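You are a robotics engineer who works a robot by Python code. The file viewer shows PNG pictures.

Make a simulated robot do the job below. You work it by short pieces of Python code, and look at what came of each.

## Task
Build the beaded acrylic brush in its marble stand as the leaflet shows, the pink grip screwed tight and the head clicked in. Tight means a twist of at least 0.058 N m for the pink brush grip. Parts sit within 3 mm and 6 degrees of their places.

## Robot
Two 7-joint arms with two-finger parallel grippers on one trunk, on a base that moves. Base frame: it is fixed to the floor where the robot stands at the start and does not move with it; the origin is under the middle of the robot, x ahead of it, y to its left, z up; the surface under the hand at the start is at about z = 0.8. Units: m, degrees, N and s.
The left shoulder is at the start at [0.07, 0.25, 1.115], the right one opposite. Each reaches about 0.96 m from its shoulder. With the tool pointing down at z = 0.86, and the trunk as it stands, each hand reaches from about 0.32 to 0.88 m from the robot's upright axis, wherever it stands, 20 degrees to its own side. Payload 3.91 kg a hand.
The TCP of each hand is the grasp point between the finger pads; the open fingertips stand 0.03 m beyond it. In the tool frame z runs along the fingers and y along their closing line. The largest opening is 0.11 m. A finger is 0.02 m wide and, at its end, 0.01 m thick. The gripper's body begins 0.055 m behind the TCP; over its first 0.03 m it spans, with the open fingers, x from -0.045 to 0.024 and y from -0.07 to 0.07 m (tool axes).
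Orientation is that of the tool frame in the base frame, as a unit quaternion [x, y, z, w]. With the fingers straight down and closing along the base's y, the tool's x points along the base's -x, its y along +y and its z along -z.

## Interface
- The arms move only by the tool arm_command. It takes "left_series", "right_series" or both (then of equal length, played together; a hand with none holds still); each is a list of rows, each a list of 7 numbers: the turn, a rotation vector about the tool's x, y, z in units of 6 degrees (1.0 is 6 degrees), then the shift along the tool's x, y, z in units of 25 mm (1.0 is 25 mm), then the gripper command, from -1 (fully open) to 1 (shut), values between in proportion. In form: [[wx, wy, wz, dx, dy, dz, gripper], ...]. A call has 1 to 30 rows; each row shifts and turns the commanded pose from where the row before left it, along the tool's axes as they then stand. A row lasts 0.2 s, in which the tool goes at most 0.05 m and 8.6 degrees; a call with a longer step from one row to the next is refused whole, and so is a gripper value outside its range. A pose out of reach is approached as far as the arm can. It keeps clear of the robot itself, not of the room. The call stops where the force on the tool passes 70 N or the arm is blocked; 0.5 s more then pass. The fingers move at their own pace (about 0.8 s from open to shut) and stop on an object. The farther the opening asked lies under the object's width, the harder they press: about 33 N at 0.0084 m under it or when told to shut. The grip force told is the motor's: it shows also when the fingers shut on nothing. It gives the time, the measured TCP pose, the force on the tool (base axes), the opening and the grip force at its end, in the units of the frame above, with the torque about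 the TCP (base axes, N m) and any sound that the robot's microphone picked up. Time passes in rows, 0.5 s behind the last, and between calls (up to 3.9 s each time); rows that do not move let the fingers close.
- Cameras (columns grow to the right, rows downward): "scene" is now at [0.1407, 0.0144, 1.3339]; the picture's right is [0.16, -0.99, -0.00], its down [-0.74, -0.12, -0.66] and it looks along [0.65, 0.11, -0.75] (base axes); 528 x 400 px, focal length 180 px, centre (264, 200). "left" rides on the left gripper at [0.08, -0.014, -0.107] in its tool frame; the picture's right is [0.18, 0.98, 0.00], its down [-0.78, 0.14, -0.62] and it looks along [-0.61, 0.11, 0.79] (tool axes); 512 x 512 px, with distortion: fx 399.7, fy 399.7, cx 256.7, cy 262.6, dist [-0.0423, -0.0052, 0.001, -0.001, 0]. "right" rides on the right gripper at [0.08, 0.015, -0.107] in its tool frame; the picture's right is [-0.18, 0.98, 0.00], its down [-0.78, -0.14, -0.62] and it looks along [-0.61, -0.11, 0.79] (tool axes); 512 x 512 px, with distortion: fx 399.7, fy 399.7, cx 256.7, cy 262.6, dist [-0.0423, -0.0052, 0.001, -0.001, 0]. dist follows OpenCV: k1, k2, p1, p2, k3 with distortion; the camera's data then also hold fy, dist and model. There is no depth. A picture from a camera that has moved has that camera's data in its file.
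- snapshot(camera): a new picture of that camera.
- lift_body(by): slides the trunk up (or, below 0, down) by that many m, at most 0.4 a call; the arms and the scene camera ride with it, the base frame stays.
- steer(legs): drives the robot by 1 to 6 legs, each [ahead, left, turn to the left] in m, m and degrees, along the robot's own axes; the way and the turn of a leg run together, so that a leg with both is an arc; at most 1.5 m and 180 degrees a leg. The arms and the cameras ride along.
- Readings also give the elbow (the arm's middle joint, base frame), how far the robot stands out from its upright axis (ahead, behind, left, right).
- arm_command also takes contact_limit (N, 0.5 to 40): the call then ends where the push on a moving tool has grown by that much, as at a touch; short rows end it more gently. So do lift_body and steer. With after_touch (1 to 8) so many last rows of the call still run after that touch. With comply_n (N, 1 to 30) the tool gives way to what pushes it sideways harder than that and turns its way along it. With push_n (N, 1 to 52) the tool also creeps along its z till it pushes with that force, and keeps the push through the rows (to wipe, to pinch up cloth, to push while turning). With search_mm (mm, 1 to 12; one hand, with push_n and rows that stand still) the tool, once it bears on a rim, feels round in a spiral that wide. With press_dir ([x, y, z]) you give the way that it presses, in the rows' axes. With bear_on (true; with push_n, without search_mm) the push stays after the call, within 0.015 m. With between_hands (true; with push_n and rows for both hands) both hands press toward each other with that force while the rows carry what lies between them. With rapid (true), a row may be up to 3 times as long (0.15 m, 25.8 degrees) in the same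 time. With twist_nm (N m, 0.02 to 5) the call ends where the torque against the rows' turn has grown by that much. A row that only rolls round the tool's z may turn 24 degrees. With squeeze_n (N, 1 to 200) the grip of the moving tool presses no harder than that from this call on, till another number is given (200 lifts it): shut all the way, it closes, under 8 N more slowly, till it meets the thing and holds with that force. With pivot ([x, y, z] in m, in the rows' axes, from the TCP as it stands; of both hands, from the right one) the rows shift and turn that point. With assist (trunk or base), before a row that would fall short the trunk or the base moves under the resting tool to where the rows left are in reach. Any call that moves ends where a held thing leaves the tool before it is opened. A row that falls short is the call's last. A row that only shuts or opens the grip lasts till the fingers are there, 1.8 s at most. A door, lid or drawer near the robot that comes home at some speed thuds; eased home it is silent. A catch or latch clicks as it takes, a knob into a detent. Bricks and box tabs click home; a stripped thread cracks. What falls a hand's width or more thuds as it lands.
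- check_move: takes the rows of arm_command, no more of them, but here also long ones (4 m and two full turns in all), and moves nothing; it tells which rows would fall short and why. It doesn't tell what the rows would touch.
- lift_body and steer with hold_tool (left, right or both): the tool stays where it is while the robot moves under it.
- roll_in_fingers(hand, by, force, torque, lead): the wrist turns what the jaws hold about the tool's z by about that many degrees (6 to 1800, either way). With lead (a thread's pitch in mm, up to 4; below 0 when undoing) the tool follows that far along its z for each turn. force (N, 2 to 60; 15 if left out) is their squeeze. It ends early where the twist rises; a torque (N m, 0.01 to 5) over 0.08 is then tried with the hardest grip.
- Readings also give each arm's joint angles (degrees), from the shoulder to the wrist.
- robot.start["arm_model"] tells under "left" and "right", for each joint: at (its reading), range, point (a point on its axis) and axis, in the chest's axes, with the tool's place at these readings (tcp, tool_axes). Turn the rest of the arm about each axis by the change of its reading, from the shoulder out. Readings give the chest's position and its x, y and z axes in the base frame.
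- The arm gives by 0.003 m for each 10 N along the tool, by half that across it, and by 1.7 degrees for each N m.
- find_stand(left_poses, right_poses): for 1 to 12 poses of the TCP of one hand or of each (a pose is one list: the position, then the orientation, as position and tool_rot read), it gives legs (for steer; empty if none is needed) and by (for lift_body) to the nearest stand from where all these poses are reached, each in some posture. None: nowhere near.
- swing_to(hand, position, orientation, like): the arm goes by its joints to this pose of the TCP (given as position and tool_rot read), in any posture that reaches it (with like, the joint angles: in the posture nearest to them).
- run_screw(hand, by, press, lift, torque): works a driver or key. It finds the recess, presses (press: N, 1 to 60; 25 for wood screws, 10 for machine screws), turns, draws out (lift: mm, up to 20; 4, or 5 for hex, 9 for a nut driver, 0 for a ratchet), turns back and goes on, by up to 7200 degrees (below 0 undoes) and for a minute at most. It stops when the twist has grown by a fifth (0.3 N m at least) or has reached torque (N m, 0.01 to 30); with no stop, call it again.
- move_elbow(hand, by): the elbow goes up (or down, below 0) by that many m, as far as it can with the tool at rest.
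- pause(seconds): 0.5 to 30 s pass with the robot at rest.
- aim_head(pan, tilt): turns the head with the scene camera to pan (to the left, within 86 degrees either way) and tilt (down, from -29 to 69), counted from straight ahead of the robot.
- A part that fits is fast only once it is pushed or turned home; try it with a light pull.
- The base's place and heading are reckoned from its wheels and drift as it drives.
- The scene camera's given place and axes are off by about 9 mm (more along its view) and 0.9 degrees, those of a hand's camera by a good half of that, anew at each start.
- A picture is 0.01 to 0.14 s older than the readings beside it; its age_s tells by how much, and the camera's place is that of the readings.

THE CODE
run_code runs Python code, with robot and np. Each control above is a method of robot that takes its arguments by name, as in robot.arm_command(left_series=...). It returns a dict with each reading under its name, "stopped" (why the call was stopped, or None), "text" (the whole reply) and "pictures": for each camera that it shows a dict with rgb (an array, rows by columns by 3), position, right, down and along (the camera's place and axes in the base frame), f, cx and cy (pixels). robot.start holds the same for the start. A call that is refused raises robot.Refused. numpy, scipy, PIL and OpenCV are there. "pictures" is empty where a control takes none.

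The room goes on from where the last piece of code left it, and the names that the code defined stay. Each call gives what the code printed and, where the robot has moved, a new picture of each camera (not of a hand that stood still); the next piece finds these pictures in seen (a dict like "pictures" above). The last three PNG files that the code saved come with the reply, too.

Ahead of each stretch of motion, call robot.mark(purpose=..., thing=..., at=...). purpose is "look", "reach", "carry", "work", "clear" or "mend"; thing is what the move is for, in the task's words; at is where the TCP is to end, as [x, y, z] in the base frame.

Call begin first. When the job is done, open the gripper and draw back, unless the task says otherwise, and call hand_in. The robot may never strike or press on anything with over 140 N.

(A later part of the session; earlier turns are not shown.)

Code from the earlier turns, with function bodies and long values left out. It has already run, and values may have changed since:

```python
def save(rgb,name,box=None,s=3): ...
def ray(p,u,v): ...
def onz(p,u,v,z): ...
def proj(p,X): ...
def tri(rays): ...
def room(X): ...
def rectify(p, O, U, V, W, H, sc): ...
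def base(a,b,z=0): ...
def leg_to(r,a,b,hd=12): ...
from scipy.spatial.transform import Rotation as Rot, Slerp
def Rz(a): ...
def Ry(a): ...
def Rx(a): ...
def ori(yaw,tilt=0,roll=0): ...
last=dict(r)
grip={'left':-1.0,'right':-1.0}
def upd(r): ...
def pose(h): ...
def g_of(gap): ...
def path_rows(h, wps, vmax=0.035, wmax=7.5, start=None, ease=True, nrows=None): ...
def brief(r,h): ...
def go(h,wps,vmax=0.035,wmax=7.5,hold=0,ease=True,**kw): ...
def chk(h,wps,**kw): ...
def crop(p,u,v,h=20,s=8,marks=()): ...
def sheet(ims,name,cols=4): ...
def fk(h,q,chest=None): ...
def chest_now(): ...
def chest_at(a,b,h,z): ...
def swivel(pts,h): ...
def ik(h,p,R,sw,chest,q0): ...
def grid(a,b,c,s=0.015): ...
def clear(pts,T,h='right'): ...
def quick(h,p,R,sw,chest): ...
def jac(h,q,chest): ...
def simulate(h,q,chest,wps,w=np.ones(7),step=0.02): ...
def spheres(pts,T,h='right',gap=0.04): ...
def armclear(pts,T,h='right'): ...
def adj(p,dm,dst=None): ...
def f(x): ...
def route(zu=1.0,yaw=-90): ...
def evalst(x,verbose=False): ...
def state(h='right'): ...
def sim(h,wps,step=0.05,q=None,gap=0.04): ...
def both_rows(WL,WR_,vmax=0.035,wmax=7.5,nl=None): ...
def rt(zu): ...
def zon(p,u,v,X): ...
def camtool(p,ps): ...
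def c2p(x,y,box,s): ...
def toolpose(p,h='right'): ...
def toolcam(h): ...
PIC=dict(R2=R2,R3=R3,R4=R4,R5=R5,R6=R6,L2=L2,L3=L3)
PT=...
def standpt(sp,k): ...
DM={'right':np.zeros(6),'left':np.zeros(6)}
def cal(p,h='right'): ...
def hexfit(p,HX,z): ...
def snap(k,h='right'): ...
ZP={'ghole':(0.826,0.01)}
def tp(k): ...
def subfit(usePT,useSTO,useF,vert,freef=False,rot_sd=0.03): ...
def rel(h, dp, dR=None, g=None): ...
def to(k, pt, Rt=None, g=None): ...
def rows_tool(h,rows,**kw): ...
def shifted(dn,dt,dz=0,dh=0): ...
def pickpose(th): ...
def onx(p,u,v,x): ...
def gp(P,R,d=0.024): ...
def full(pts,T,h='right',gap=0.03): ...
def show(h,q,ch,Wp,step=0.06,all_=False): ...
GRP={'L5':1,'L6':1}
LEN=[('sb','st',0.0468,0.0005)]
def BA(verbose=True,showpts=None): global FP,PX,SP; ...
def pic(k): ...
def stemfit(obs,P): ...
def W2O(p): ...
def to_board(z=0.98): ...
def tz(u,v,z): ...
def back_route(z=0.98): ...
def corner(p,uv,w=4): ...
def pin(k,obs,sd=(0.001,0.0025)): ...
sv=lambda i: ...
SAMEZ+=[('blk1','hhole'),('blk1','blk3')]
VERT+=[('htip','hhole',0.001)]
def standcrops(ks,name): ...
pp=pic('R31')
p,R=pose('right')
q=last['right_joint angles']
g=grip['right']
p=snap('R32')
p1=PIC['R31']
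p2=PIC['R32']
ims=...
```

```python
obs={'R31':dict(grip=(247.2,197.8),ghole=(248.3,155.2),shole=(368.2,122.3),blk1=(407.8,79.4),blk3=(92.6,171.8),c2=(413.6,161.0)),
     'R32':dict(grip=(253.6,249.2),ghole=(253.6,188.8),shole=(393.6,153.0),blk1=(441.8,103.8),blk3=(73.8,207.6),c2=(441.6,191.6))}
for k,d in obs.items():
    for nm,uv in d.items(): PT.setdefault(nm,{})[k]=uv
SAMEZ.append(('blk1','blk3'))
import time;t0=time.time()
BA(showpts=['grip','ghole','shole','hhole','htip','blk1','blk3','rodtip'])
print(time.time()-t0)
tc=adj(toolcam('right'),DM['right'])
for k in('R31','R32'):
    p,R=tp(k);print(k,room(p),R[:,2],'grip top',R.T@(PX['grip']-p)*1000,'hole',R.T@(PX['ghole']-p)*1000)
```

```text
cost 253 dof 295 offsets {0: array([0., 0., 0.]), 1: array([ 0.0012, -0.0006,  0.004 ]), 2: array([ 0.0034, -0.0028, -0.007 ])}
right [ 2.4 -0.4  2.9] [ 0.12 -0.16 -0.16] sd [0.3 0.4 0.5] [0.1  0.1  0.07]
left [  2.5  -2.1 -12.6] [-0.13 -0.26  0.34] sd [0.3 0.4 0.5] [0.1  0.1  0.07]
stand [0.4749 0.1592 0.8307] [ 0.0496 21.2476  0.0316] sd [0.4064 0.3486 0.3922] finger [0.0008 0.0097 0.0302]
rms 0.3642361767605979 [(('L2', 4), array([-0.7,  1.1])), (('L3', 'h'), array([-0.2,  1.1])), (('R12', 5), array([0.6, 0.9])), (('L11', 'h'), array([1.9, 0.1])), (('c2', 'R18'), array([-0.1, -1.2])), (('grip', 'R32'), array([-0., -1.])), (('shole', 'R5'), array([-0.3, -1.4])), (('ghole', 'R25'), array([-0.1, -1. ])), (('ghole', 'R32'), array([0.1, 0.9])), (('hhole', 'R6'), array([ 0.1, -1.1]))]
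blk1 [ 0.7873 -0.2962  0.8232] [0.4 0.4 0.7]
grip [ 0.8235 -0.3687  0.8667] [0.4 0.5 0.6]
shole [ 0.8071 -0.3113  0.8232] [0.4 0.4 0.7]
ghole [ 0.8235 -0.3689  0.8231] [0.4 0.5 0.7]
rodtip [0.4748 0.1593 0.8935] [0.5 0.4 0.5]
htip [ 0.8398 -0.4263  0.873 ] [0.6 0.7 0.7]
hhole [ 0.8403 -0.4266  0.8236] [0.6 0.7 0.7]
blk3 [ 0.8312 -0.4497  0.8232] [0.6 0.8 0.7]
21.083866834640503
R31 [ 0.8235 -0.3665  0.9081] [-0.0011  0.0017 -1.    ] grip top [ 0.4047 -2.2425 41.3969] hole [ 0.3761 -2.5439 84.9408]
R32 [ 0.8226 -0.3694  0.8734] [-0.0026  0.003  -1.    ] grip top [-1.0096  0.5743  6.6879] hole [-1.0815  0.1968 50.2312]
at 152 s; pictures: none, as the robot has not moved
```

```python
g=grip['right']
r=rows_tool('right',[[0,0,0,-1.0/25,0.4/25,0,g],[0,0,0,0,0,0,g_of(0.02)],[0,0,0,0,0,0,1],[0,0,0,0,0,0,1],[0,0,0,0,0,0,1]],squeeze_n=25)
print(r['text'])
p=snap('R33');GRP['R33']=2
print(toolpose(p,'right'))
sheet([crop(p,256,220,60,7),crop(p,253,249,20,10),crop(p,394,153,20,10)],'a.png',3)
```

```text
right stopped: None | room [ 0.8228 -0.3597  0.8734] | zaxis [-0.0039  0.0041 -1.    ] yaxis [-0.1762  0.9843  0.0047] | F [0.2, -0.5, 1.4] M [-0.01, -0.03, 0.01] gap 0.0113 gf 21.8 
  joints [68.6, 78.7, -96.2, 88.6, -93.6, 62.4, -130.3] elbow [ 0.6391 -0.6371  1.2367]
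   left_mean force [0.09, 0.15, -0.21]
   right_mean force [0.01, -0.13, 0.93]
   right joints allow a turn about the tool's z of [300.0, -40.0]
clock: 153.2
left_position: [0.3128, 0.3155, 0.9501]
left_tool_rot: [0.207, 0.875, -0.101, 0.426]
left_wrist_force: [0.5, 0.0, -0.2]
left_mean force: [0.09, 0.15, -0.21]
left_moment: [0.0, -0.01, 0.0]
left_finger_gap: 0.1075
left_grip_force: 0.0
left_joint angles: [54.7, 40.9, -65.4, 82.6, 110.5, -57.6, -66.3]
left_elbow: [-0.1535, 0.2153, 1.102]
right_position: [0.8796, -0.1808, 0.8734]
right_tool_rot: [-0.192, 0.981, 0.002, -0.002]
right_wrist_force: [0.2, -0.5, 1.4]
right_mean force: [0.01, -0.13, 0.93]
right_moment: [-0.01, -0.03, 0.01]
right_finger_gap: 0.0113
right_grip_force: 21.8
right_joint angles: [68.6, 78.7, -96.2, 88.6, -93.6, 62.4, -130.3]
right_elbow: [0.7576, -0.4903, 1.2367]
right joints allow a turn about the tool's z of: [300.0, -40.0]
trunk travel left (down, up): [-0.708, 0.232]
robot x, y, heading: [0.1224, -0.3173, 61.1]
stands out: [0.717, 0.29, 0.582, 0.7]
chest position: [0.1249, -0.3153, 1.2749]
chest axes: [[0.4869, 0.8735, -0.0034], [-0.8735, 0.4869, 0.0009], [0.0025, 0.0025, 1.0]]
head pan, tilt: [0.1, 45.0]
(array([ 0.8805, -0.1811,  0.8743]), array([[-0.9262, -0.3771, -0.0033],
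       [-0.3771,  0.9262,  0.0027],
       [ 0.002 ,  0.0038, -1.    ]]))
at 153 s; pictures: scene, right
```

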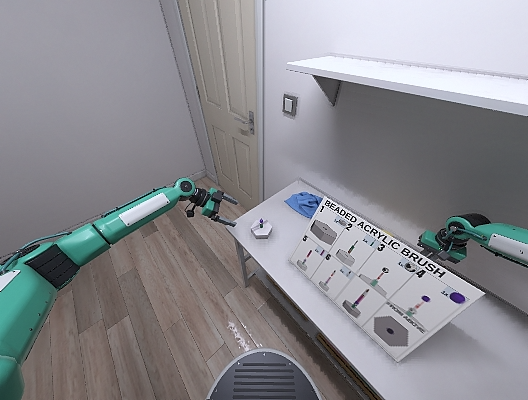

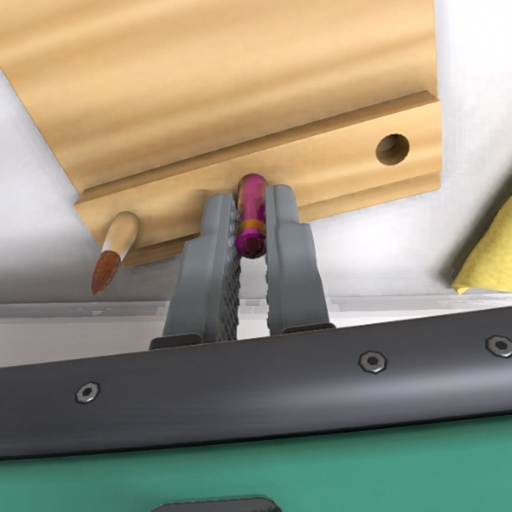

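View /workdir/runs/start0/a.png

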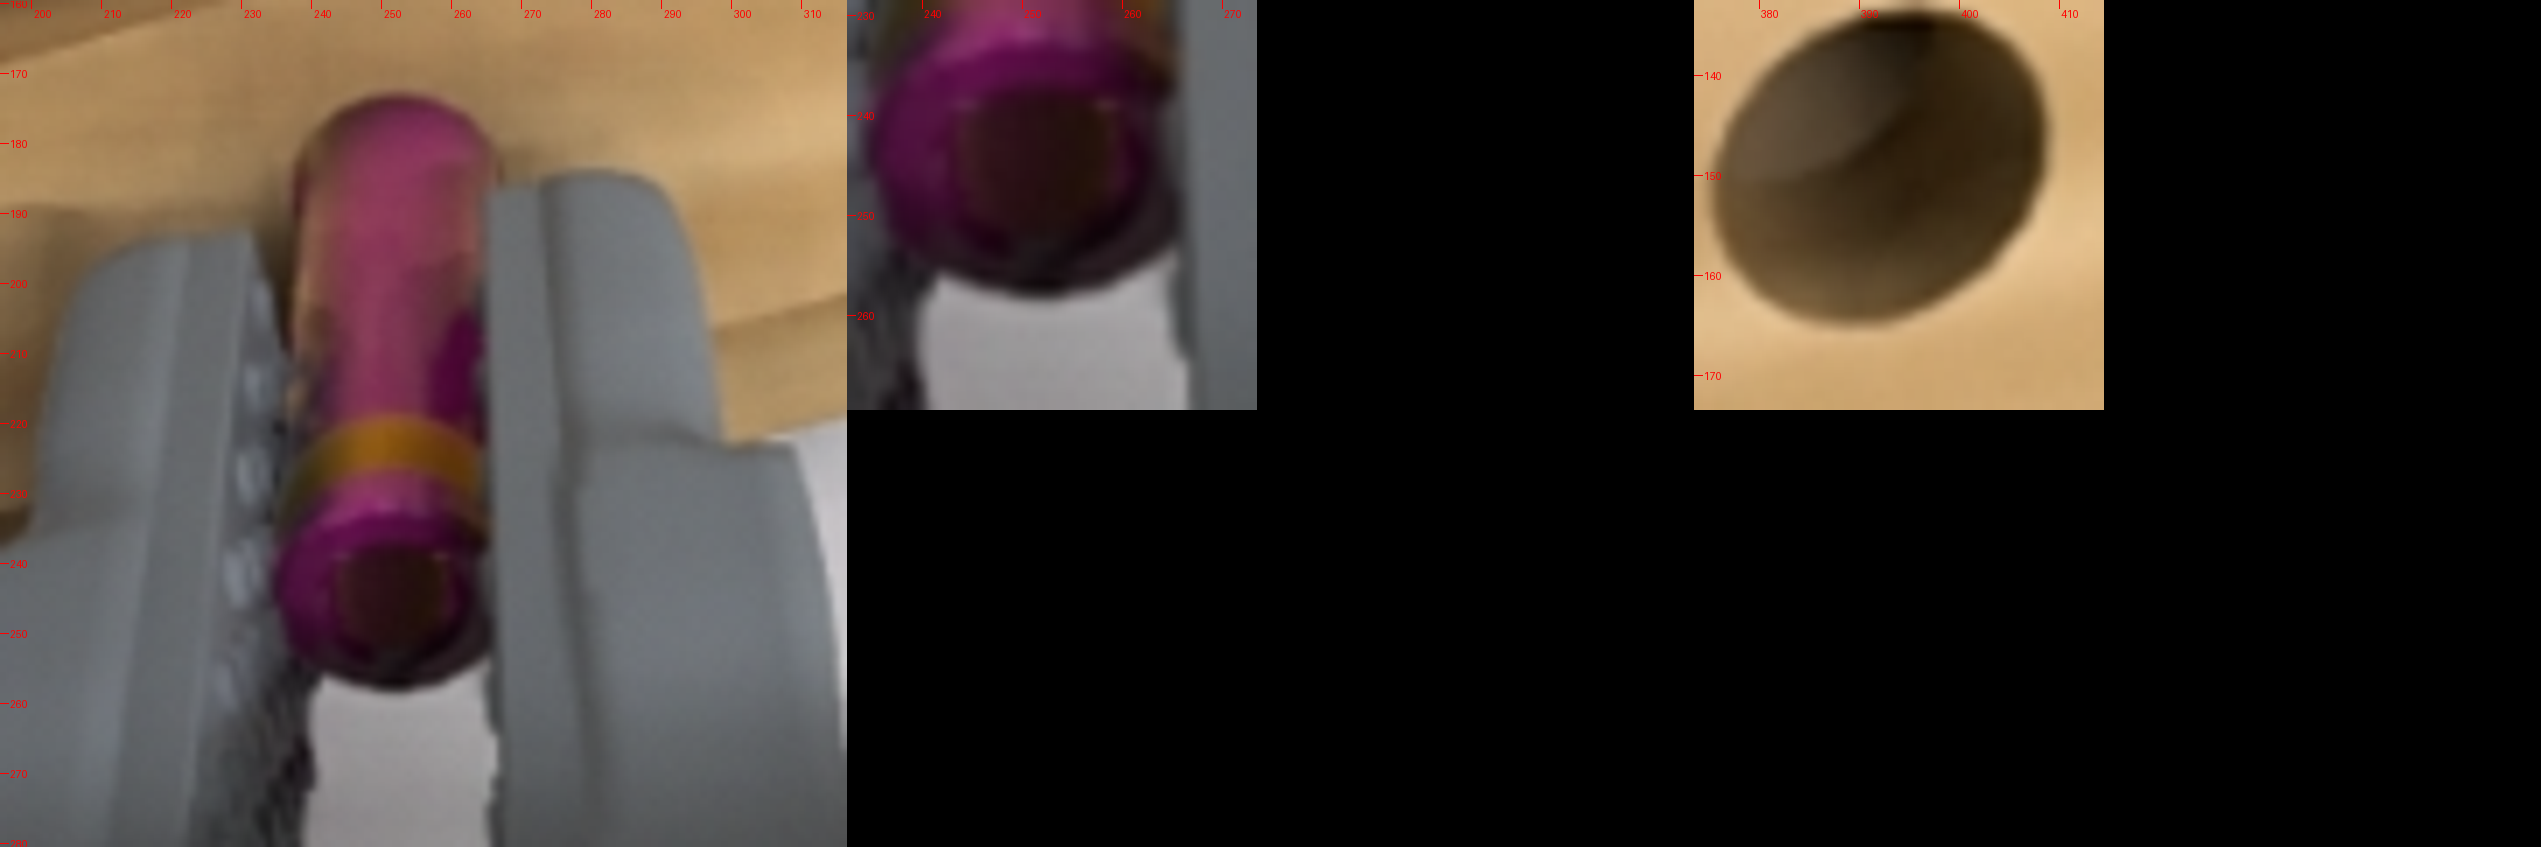

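```python
print(tz(252.0,244.6,0.0072),tz(252.3,184.9,0.0507))
RT=W2O(PX['rodtip']);print(room(RT))
p,R=pose('right')
def wb(n,t,z): return W2O(base(n,t,z))
Wg=[(p+[0,0,0.04],ori(10),None),(wb(0.805,-0.33,0.955),ori(5),None),(wb(0.785,-0.25,0.975),ori(0),None),(wb(0.78,-0.03,0.98),ori(0),None),(wb(0.745,0.075,0.98),ori(5),None),(wb(0.66,0.135,0.985),ori(22),None),(RT+base(0.04,0,0.088),ori(45),None),(RT+[0,0,0.078],ori(50),None)]
show('right',last['right_joint angles'],chest_now(),[(w[0],w[1]) for w in Wg])
chk('right',Wg)
```

```text
[0.2482 0.2642 7.2   ] [ 1.0583 -0.0184 50.7   ]
[0.4709 0.1661 0.8935]
   [ 0.82 -0.36  0.91] [  71.   81.  -93.   91.  -94.   68. -130.] 14 [ 0.64 -0.65  1.25] {'leaf': 80, 'shelf': 77, 'wall': 16, 'brk': 128, 'table': 194}
   [ 0.8  -0.32  0.96] [  73.   79.  -90.   96.  -95.   74. -119.] 9 [ 0.64 -0.64  1.25] {'leaf': 79, 'shelf': 74, 'wall': 25, 'brk': 129, 'table': 208}
   [ 0.78 -0.24  0.97] [  75.   71.  -87.   95.  -96.   79. -106.] 4 [ 0.66 -0.58  1.24] {'leaf': 61, 'shelf': 79, 'wall': 45, 'brk': 148, 'table': 229}
   [ 0.78 -0.02  0.98] [  78.   40.  -85.   69.  -97.   84. -103.] -3 [ 0.68 -0.38  1.21] {'leaf': 56, 'shelf': 89, 'wall': 56, 'brk': 181, 'table': 235}
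   [0.74 0.08 0.98] [  79.   25.  -85.   53.  -98.   85. -108.] -5 [ 0.64 -0.27  1.21] {'leaf': 58, 'shelf': 108, 'wall': 79, 'brk': 116, 'table': 227}
   [0.66 0.14 0.99] [  80.   17.  -86.   54.  -99.   85. -116.] -5 [ 0.61 -0.22  1.21] {'leaf': 73, 'shelf': 114, 'wall': 118, 'brk': 117, 'table': 224}
   [0.51 0.17 0.98] [  79.   11.  -88.   68. -100.   86. -120.] -6 [ 0.59 -0.19  1.2 ] {'leaf': 68, 'shelf': 119, 'wall': 204, 'brk': 144, 'table': 223}
   [0.47 0.17 0.97] [  78.   10.  -89.   71. -101.   85. -120.] -6 [ 0.58 -0.19  1.2 ] {'leaf': 71, 'shelf': 136, 'wall': 259, 'brk': 231, 'table': 213}
every row is in reach
at 153 s; pictures: scene
```

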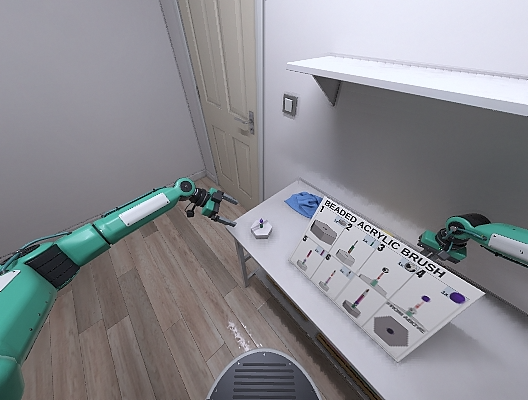

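```python
robot.mark(purpose='carry',thing='pink grip',at=[float(v) for v in RT+[0,0,0.078]])
r=go('right',[rel('right',np.array([0,0,0.038]))],vmax=0.012)
p=snap('R34');GRP['R34']=2
sheet([crop(p,256,200,70,7)],'a.png',3)
```

```text
right stopped: None | room [ 0.8241 -0.3592  0.9117] | zaxis [-0.0039  0.0061 -1.    ] yaxis [-0.1762  0.9843  0.0067] | F [0.6, 0.1, 0.2] M [-0.01, -0.01, -0.04] gap 0.0113 gf 22.0 
  joints [71.0, 80.9, -93.9, 91.3, -93.4, 67.2, -130.2] elbow [ 0.6338 -0.6486  1.2478]
   right joints allow a turn about the tool's z of [300.0, -40.0]
at 155 s; pictures: scene, right, a.png
```

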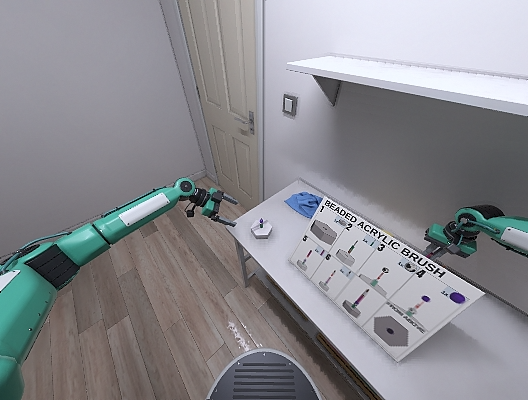

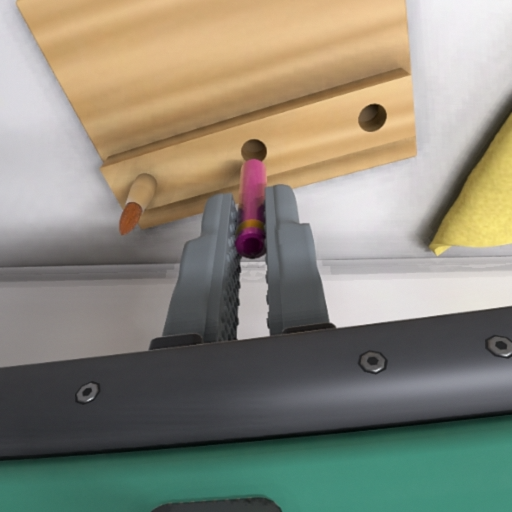

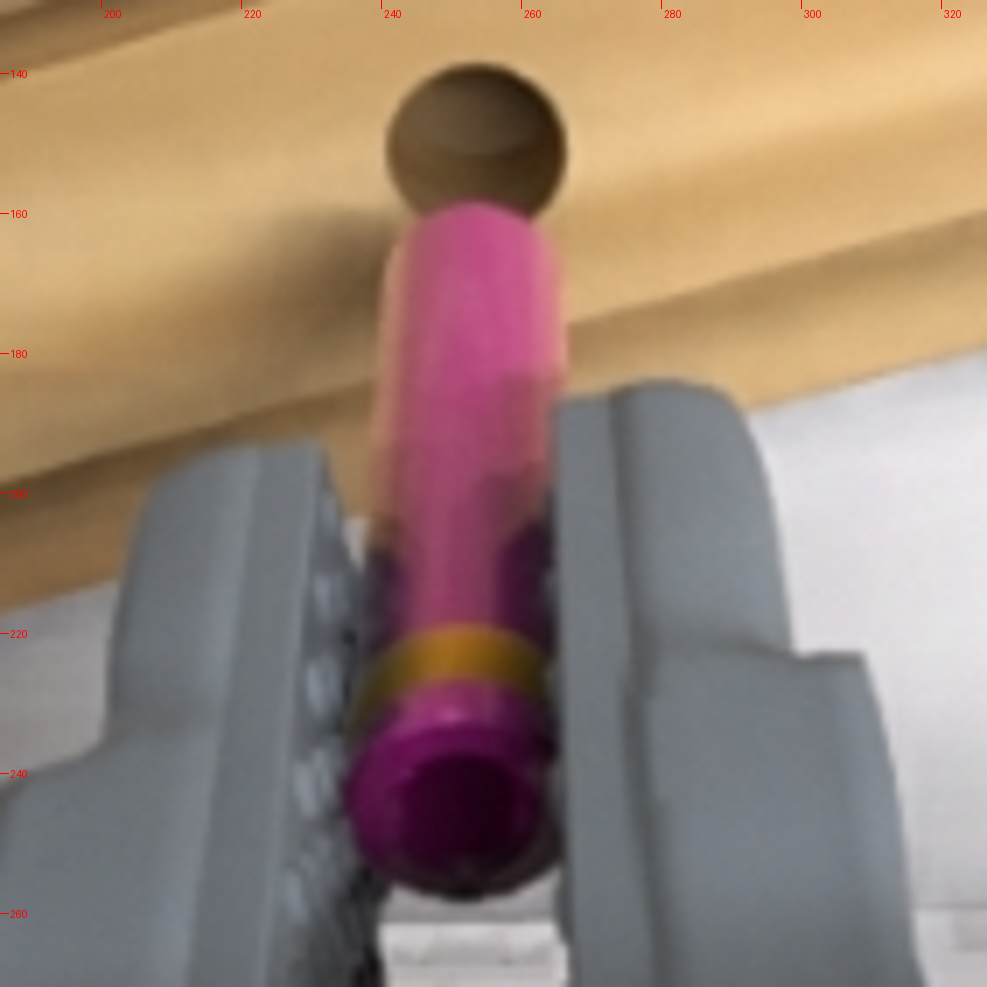

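```python
for z in (0.062,0.064,0.066,0.068,0.07): print(z,tz(253.3,158.3,z))
Wg=[(wb(0.805,-0.33,0.955),ori(10),None),(wb(0.785,-0.25,0.975),ori(10),None),(wb(0.78,-0.03,0.98),ori(10),None),(wb(0.745,0.075,0.98),ori(10),None),(wb(0.66,0.135,0.985),ori(24),None),(RT+base(0.04,0,0.086),ori(45),None),(RT+[0,0,0.077],ori(50),None)]
show('right',last['right_joint angles'],chest_now(),[(w[0],w[1]) for w in Wg])
print(len(path_rows('right',Wg,0.03,7.5)))
```

```text
0.062 [ 8.1736  1.6298 62.    ]
0.064 [ 7.3381  1.4533 64.    ]
0.066 [ 6.5025  1.2769 66.    ]
0.068 [ 5.667   1.1004 68.    ]
0.07 [ 4.8314  0.924  70.    ]
   [ 0.8  -0.32  0.96] [  74.   79.  -90.   96.  -95.   74. -124.] 9 [ 0.64 -0.64  1.25] {'leaf': 78, 'shelf': 74, 'wall': 26, 'brk': 128, 'table': 207}
   [ 0.78 -0.24  0.97] [  75.   71.  -88.   95.  -96.   79. -116.] 5 [ 0.66 -0.58  1.24] {'leaf': 60, 'shelf': 78, 'wall': 45, 'brk': 148, 'table': 227}
   [ 0.78 -0.02  0.98] [  78.   40.  -86.   69.  -97.   84. -113.] -2 [ 0.68 -0.38  1.21] {'leaf': 55, 'shelf': 88, 'wall': 56, 'brk': 181, 'table': 233}
   [0.74 0.08 0.98] [  80.   25.  -86.   53.  -98.   84. -113.] -4 [ 0.64 -0.27  1.21] {'leaf': 51, 'shelf': 107, 'wall': 79, 'brk': 116, 'table': 226}
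   [0.66 0.14 0.99] [  80.   17.  -86.   54.  -98.   85. -118.] -5 [ 0.61 -0.22  1.21] {'leaf': 73, 'shelf': 113, 'wall': 118, 'brk': 117, 'table': 224}
   [0.51 0.17 0.98] [  79.   11.  -88.   67. -100.   86. -120.] -5 [ 0.59 -0.19  1.2 ] {'leaf': 68, 'shelf': 119, 'wall': 208, 'brk': 147, 'table': 221}
   [0.47 0.17 0.97] [  78.   10.  -89.   71. -100.   85. -120.] -5 [ 0.58 -0.19  1.2 ] {'leaf': 72, 'shelf': 136, 'wall': 259, 'brk': 232, 'table': 212}
27
at 155 s; pictures: none, as the robot has not moved
```

```python
r=go('right',Wg,vmax=0.03)
p=snap('R35');GRP['R35']=2
l=snap('L35','left');GRP['L35']=2
print(toolpose(p,'right'))
sheet([crop(p,256,170,80,5),crop(l,246,200,80,5)],'a.png',2)
standcrops(['R35','L35'],'b.png')
```

```text
right stopped: None | room [0.4716 0.1667 0.9663] | zaxis [ 0.0025 -0.0012 -1.    ] yaxis [-0.7672  0.6414 -0.0027] | F [-0.2, 0.3, 0.0] M [-0.01, 0.04, -0.02] gap 0.0113 gf 21.8 
  joints [81.2, 10.0, -93.7, 71.7, -97.0, 82.4, -118.6] elbow [ 0.581  -0.1862  1.21  ]
   right joints allow a turn about the tool's z of [290.0, -50.0]
(array([0.4253, 0.2614, 0.9668]), array([[-0.4699, -0.8827,  0.0067],
       [-0.8827,  0.4699,  0.0003],
       [-0.0034, -0.0058, -1.    ]]))
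at 161 s; pictures: scene, right, a.png, b.png
```

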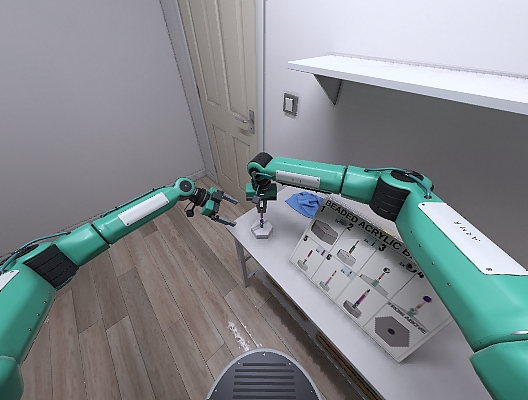

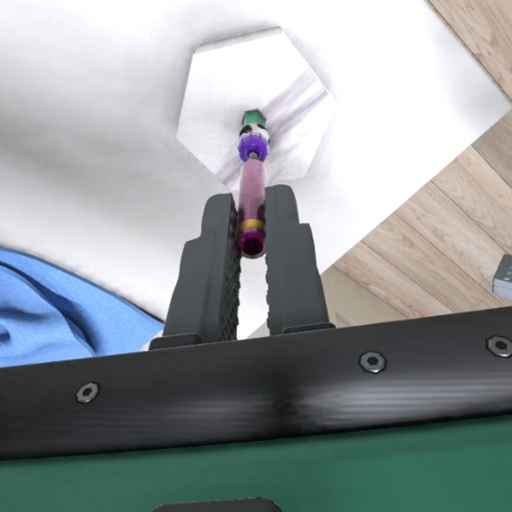

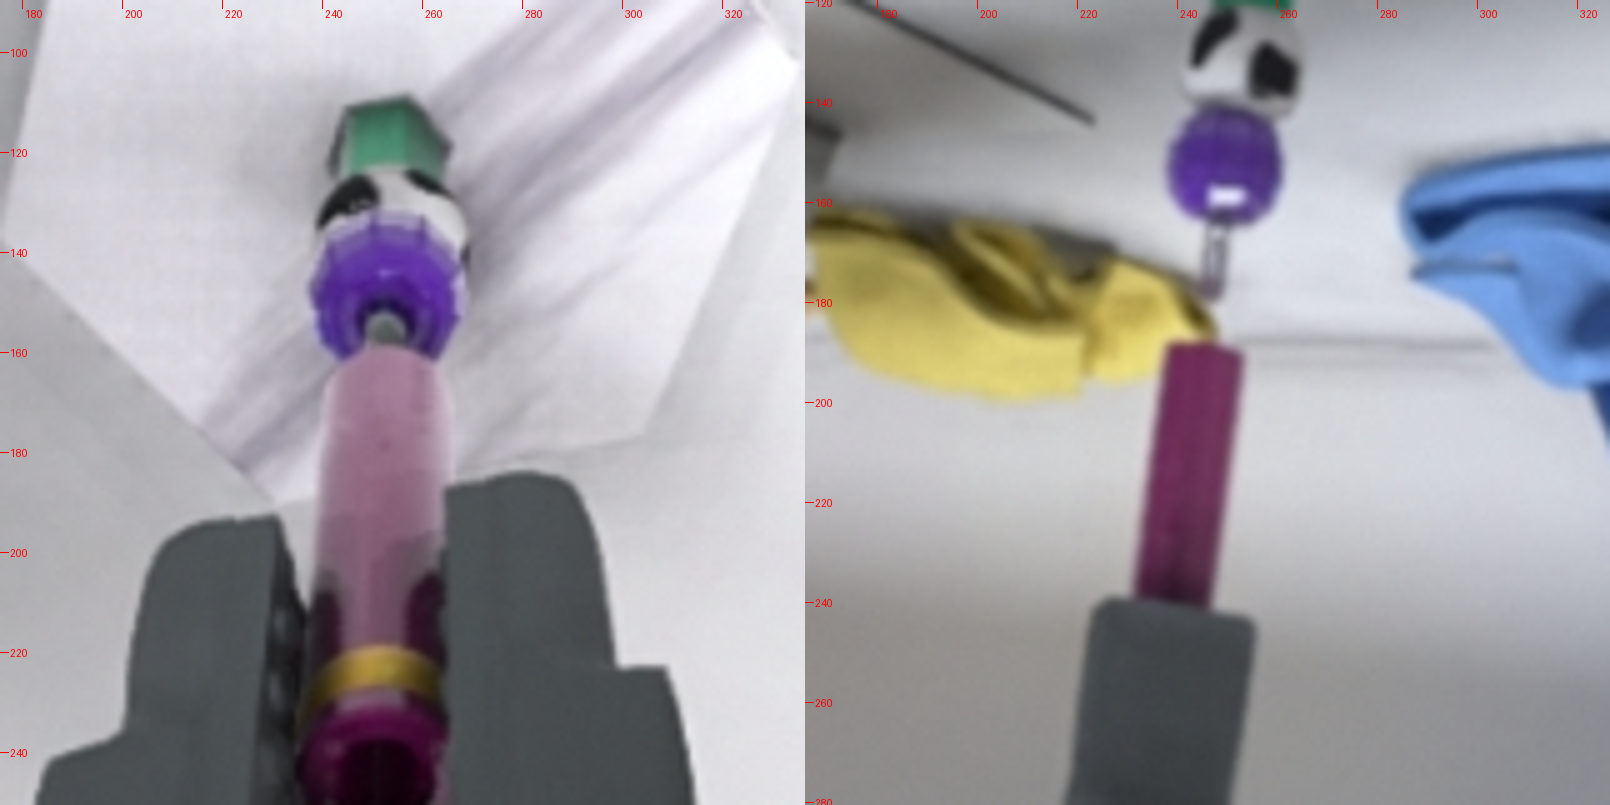

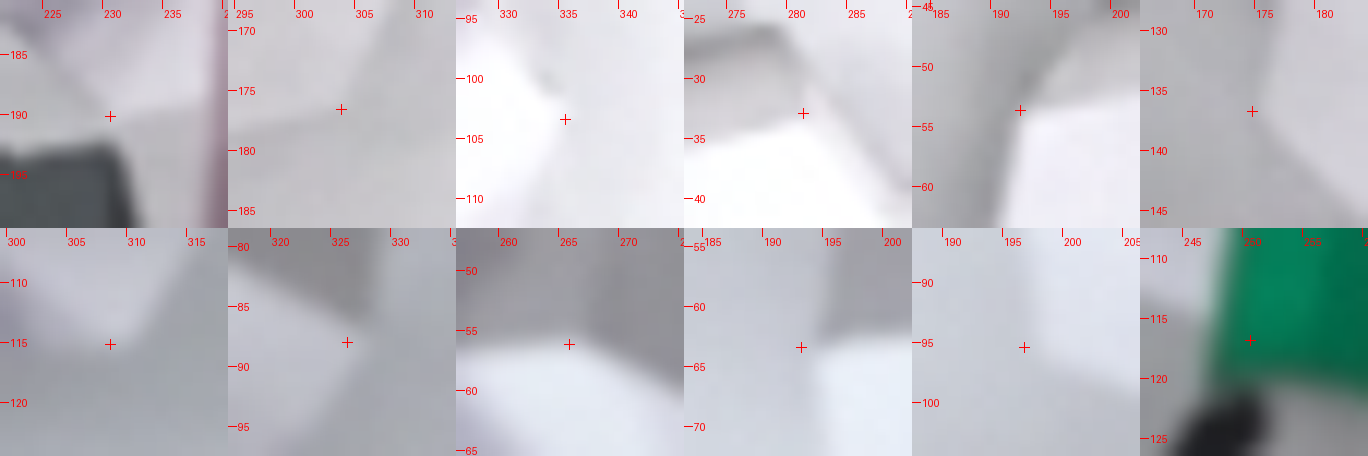

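```python
LV={0:(309.8,115.6),1:(328.5,87.6),2:(266.7,55.8),3:(194.2,63.4),4:(197.8,96.2)}
pl=pin('L35',[(sv(i),np.array(uv)) for i,uv in LV.items()])
pr=pin('R35',[(sv(i),np.array(uv)) for i,uv in {0:(230.6,190.4),1:(304.0,176.6),2:(335.6,103.2),3:(281.6,32.9),4:(192.6,53.6),5:(174.9,136.8)}.items()])
P,R=tp('R35');print(room(P),R[:,2],'rod tip in tool',R.T@(PX['rodtip']-P)*1000)
ml=[tuple(proj(pl,PX['rodtip']+[0,0,z])[0])+((0,255,0),) for z in(-0.012,0,0.0065,0.02,0.04)]+[tuple(proj(pl,P+R@np.array([0,0,z]))[0]) for z in(0.03,0.05,0.066)]
mr=[tuple(proj(pr,PX['rodtip']+[0,0,z])[0])+((0,255,0),) for z in(-0.04,-0.012,0,0.0065,0.02,0.04,0.066)]+[tuple(proj(pr,P+R@np.array([0,0,z]))[0]) for z in(0.007,0.03,0.05,0.066)]
sheet([crop(PIC['L35'],244,182,24,18,ml),crop(PIC['R35'],253,160,24,18,mr)],'a.png',2)
sheet([crop(PIC['L35'],240,225,24,18,ml),crop(PIC['R35'],253,235,24,18,mr)],'b.png',2)
print(ml,mr)
```

```text
L35 pin [-0.4 -0.1  0.9] [ 0.06 -0.1   0.05] res [ 0.1 -0.3 -0.7  0.4  0.4  0.3  0.   0.1 -0.  -0.6]
R35 pin [-0.   0.   0.1] [0.01 0.   0.01] res [ 0.1 -0.2 -0.  -0.   0.1  0.2 -0.1 -0.  -0.1  0.  -0.  -0. ]
[0.4744 0.1605 0.9667] [ 0.0065  0.0002 -1.    ] rod tip in tool [ 0.901  -0.6706 73.1448]
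[(np.float64(248.23219029831128), np.float64(163.71116561335606), (0, 255, 0)), (np.float64(245.86933399754398), np.float64(180.88111290503815), (0, 255, 0)), (np.float64(244.58730894403095), np.float64(190.2043564884445), (0, 255, 0)), (np.float64(241.92078574312345), np.float64(209.61208308992244), (0, 255, 0)), (np.float64(237.963771499532), np.float64(238.4514617099426), (0, 255, 0)), (np.float64(238.5479972708053), np.float64(243.09821662382248)), (np.float64(242.59609592393807), np.float64(214.19298870122074)), (np.float64(245.8261649678859), np.float64(191.15906349344377))] [(np.float64(252.9147945034327), np.float64(133.80980649251507), (0, 255, 0)), (np.float64(252.029058976064), np.float64(153.8302349678196), (0, 255, 0)), (np.float64(251.5851040789067), np.float64(163.86694149491063), (0, 255, 0)), (np.float64(251.32528184402884), np.float64(169.7413940554419), (0, 255, 0)), (np.float64(250.7358822925496), np.float64(183.06872228425007), (0, 255, 0)), (np.float64(249.7145352473651), np.float64(206.16681573378082), (0, 255, 0)), (np.float64(248.0325648436566), np.float64(244.2132977553279), (0, 255, 0)), (np.float64(251.3694367764929), np.float64(245.61728481911467)), (np.float64(252.19835632627726), np.float64(211.53446173357048)), (np.float64(252.77379174318196), np.float64(187.82284169690445)), (np.float64(253.16152933105835), np.float64(171.82201405097686))]
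at 161 s; pictures: a.png, b.png
```

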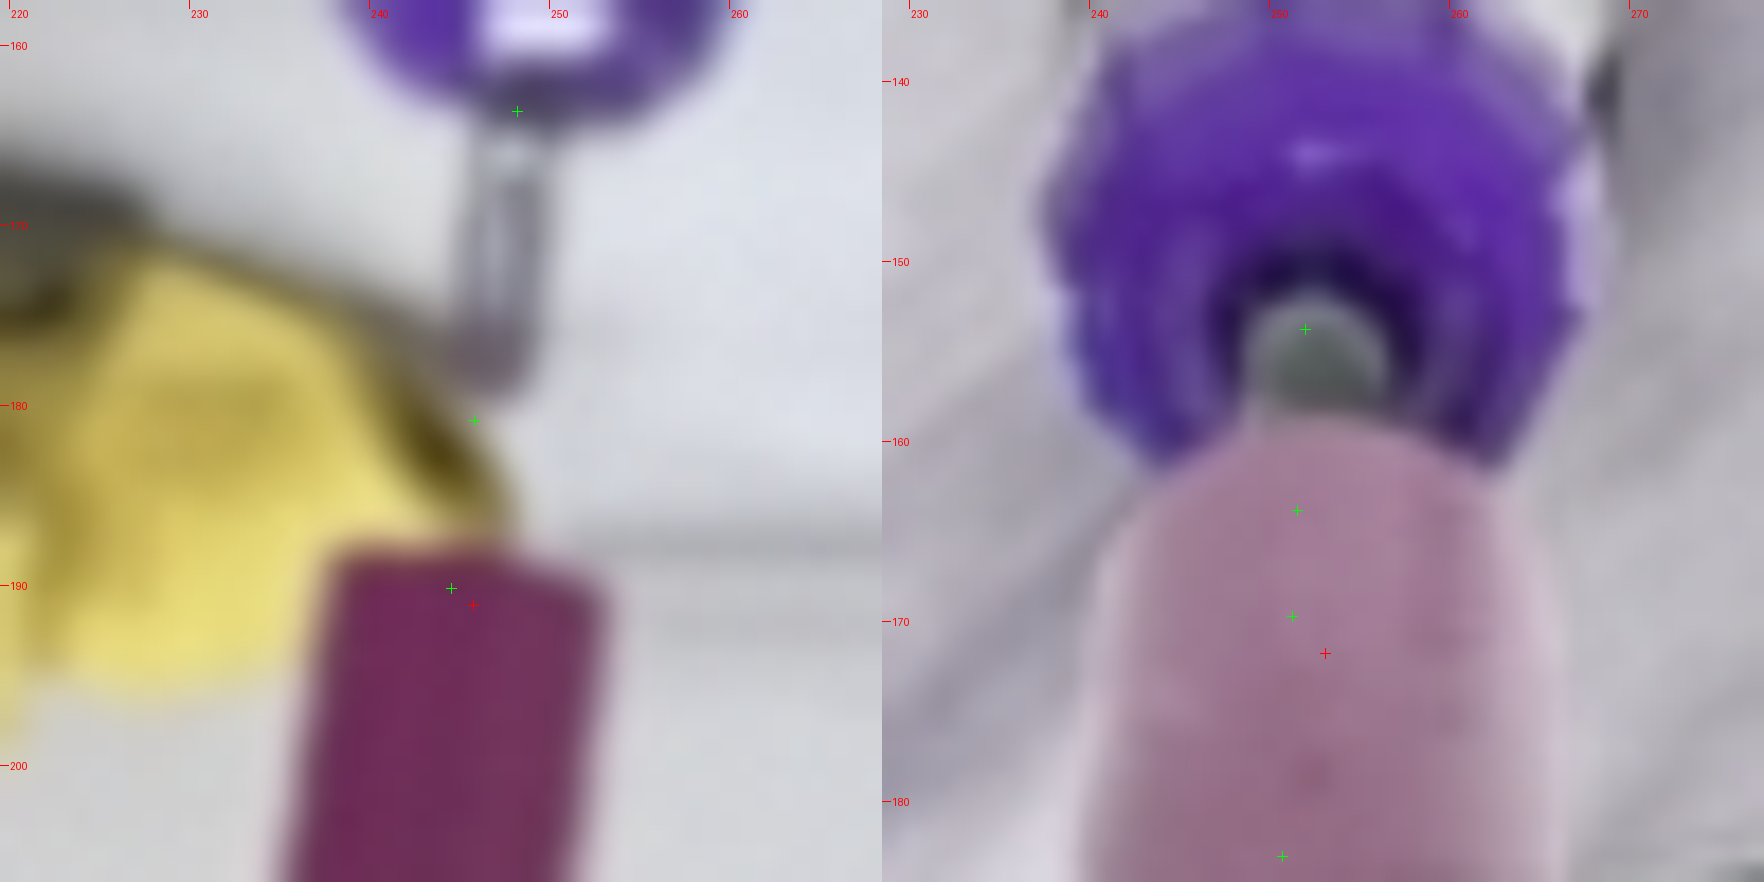

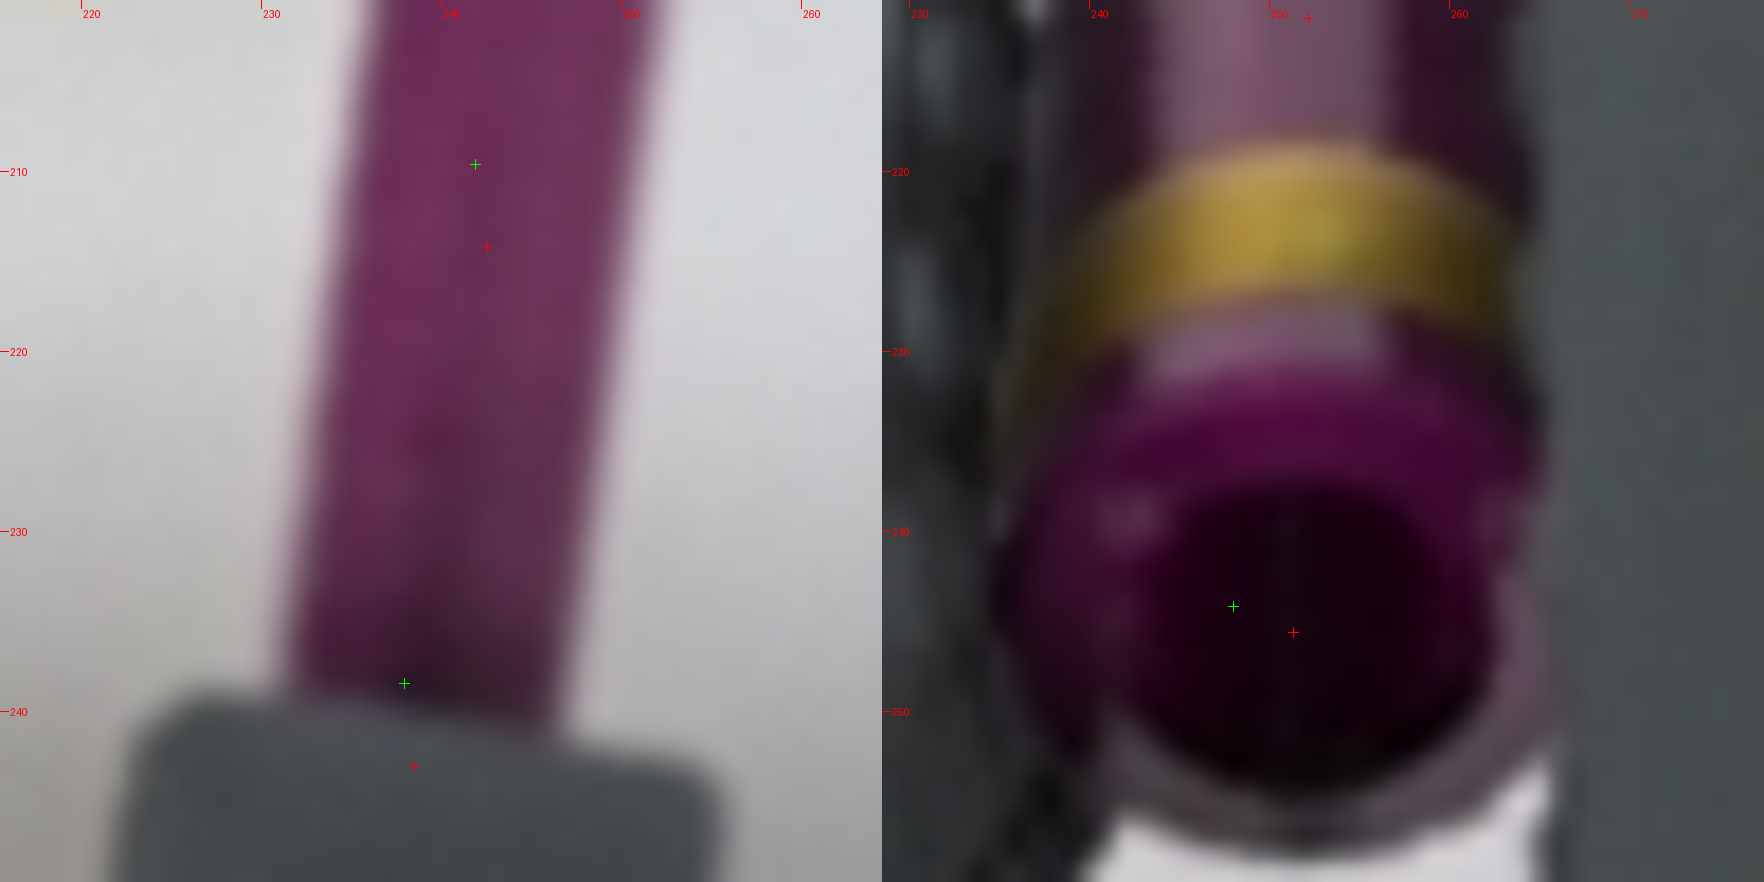

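```python
P,R=tp('R35')
zax=R[:,2];ax=np.cross(zax,[0,0,-1.0]);dRw=Rot.from_rotvec(ax).as_matrix()
foot=P+R@np.array([0,0,0.066]);R2=dRw@R
P2=foot+R@np.array([0,-0.00055,0])+[0,0,-0.003]-R2@np.array([0,0,0.066])
w=np.degrees(R.T@ax)/6;d=R.T@(P2-P)/0.025
print(w,d*25)
rows=[list(w)+list(d)+[1],[0,0,0,0,0,2/25,1]]+[[0,0,0,0,0,1/25,1]]*14
r=rows_tool('right',rows,contact_limit=3)
p=snap('R36');GRP['R36']=2
l=snap('L36','left');GRP['L36']=2
print(toolpose(p,'right'),[x for x in r['text'].split('\n') if 'sound' in x or 'stop' in x])
sheet([crop(p,256,170,60,7),crop(l,246,180,60,7)],'a.png',2)
```

```text
[-0.0538  0.0316  0.    ] [-0.2088 -0.905   3.0013]
right stopped: None | room [0.4729 0.1659 0.9505] | zaxis [-0.0007  0.0019 -1.    ] yaxis [-0.7661  0.6427  0.0017] | F [0.6, -0.8, 2.5] M [-0.02, -0.01, 0.04] gap 0.0113 gf 21.8 
  joints [80.0, 9.9, -94.2, 71.0, -97.7, 81.0, -119.0] elbow [ 0.5797 -0.1867  1.2035]
   right joints allow a turn about the tool's z of [320.0, -50.0]
(array([0.4277, 0.2598, 0.9505]), array([[-0.47  , -0.8827, -0.0002],
       [-0.8827,  0.47  ,  0.0021],
       [-0.0018,  0.0011, -1.    ]])) []
at 164 s; pictures: scene, right, a.png
```

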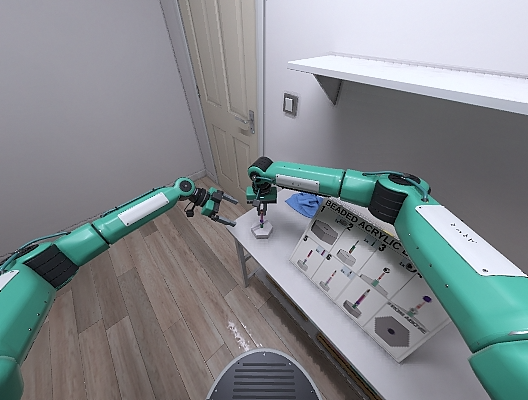

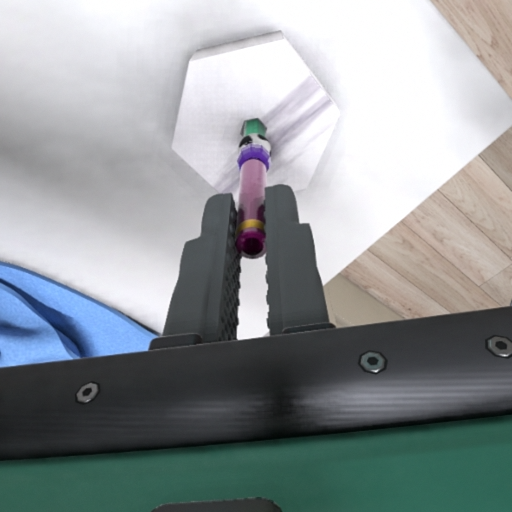

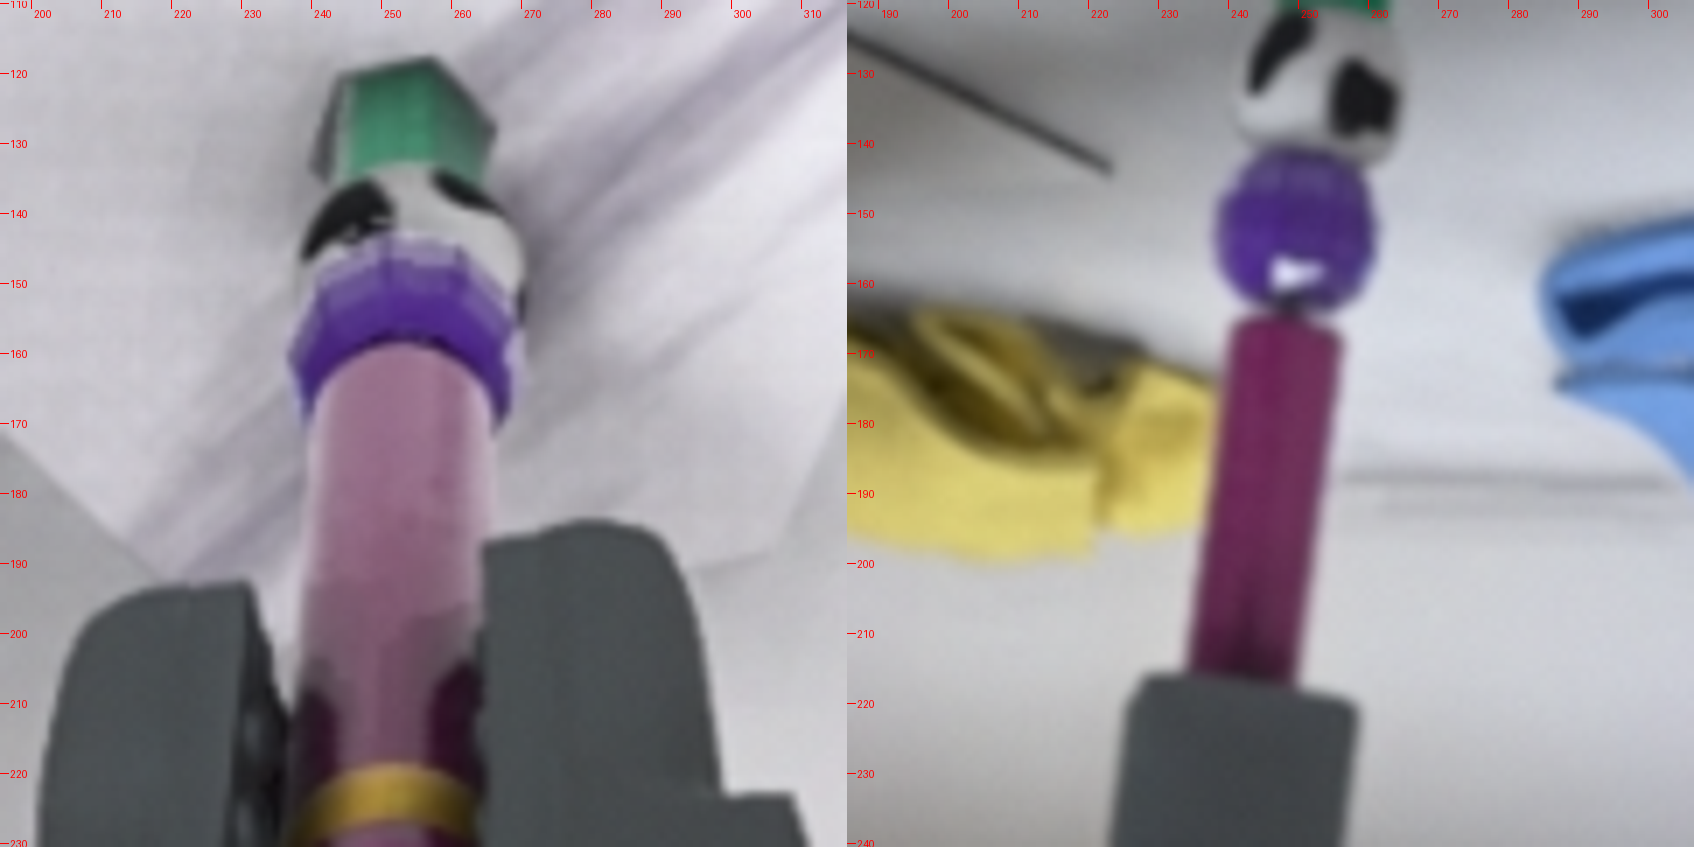

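```python
rows=[[0,0,2,0,0,0,1]]+[[0,0,4,0,0,0,1]]*11+[[0,0,2,0,0,0,1]]
print(robot.check_move(right_series=rows)['text'])
pL,RL=pose('left');pR,RR=pose('right')
# clearance between left hand's points and the sweep of the right hand
def ptsL():
    o=[]
    for y in(-0.07,0.07):
        for x in(-0.045,0.024):
            for z in(-0.055,-0.085,-0.15): o.append([x,y,z])
        for x in(-0.01,0.01): o.append([x,np.sign(y)*0.065,0.03])
    for z in(-0.055,-0.085,-0.15): o.append([-0.045,0,z])
    return np.array([pL+RL@np.array(v) for v in o])
for X in ptsL(): print(round(np.linalg.norm((X-pR)[:2]),3),round(X[2]-pR[2],3))
sheet([crop(PIC['L36'],248,160,15,24),crop(PIC['L35'],248,160,15,24)],'a.png',2)
```

```text
every row is in reach
0.16 0.069
0.182 0.087
0.23 0.127
0.199 0.014
0.222 0.033
0.271 0.073
0.119 -0.011
0.129 -0.027
0.159 0.069
0.18 0.087
0.229 0.127
0.198 0.014
0.22 0.033
0.27 0.073
0.117 -0.011
0.127 -0.027
0.143 0.069
0.167 0.087
0.218 0.127
at 164 s; pictures: scene, a.png
```

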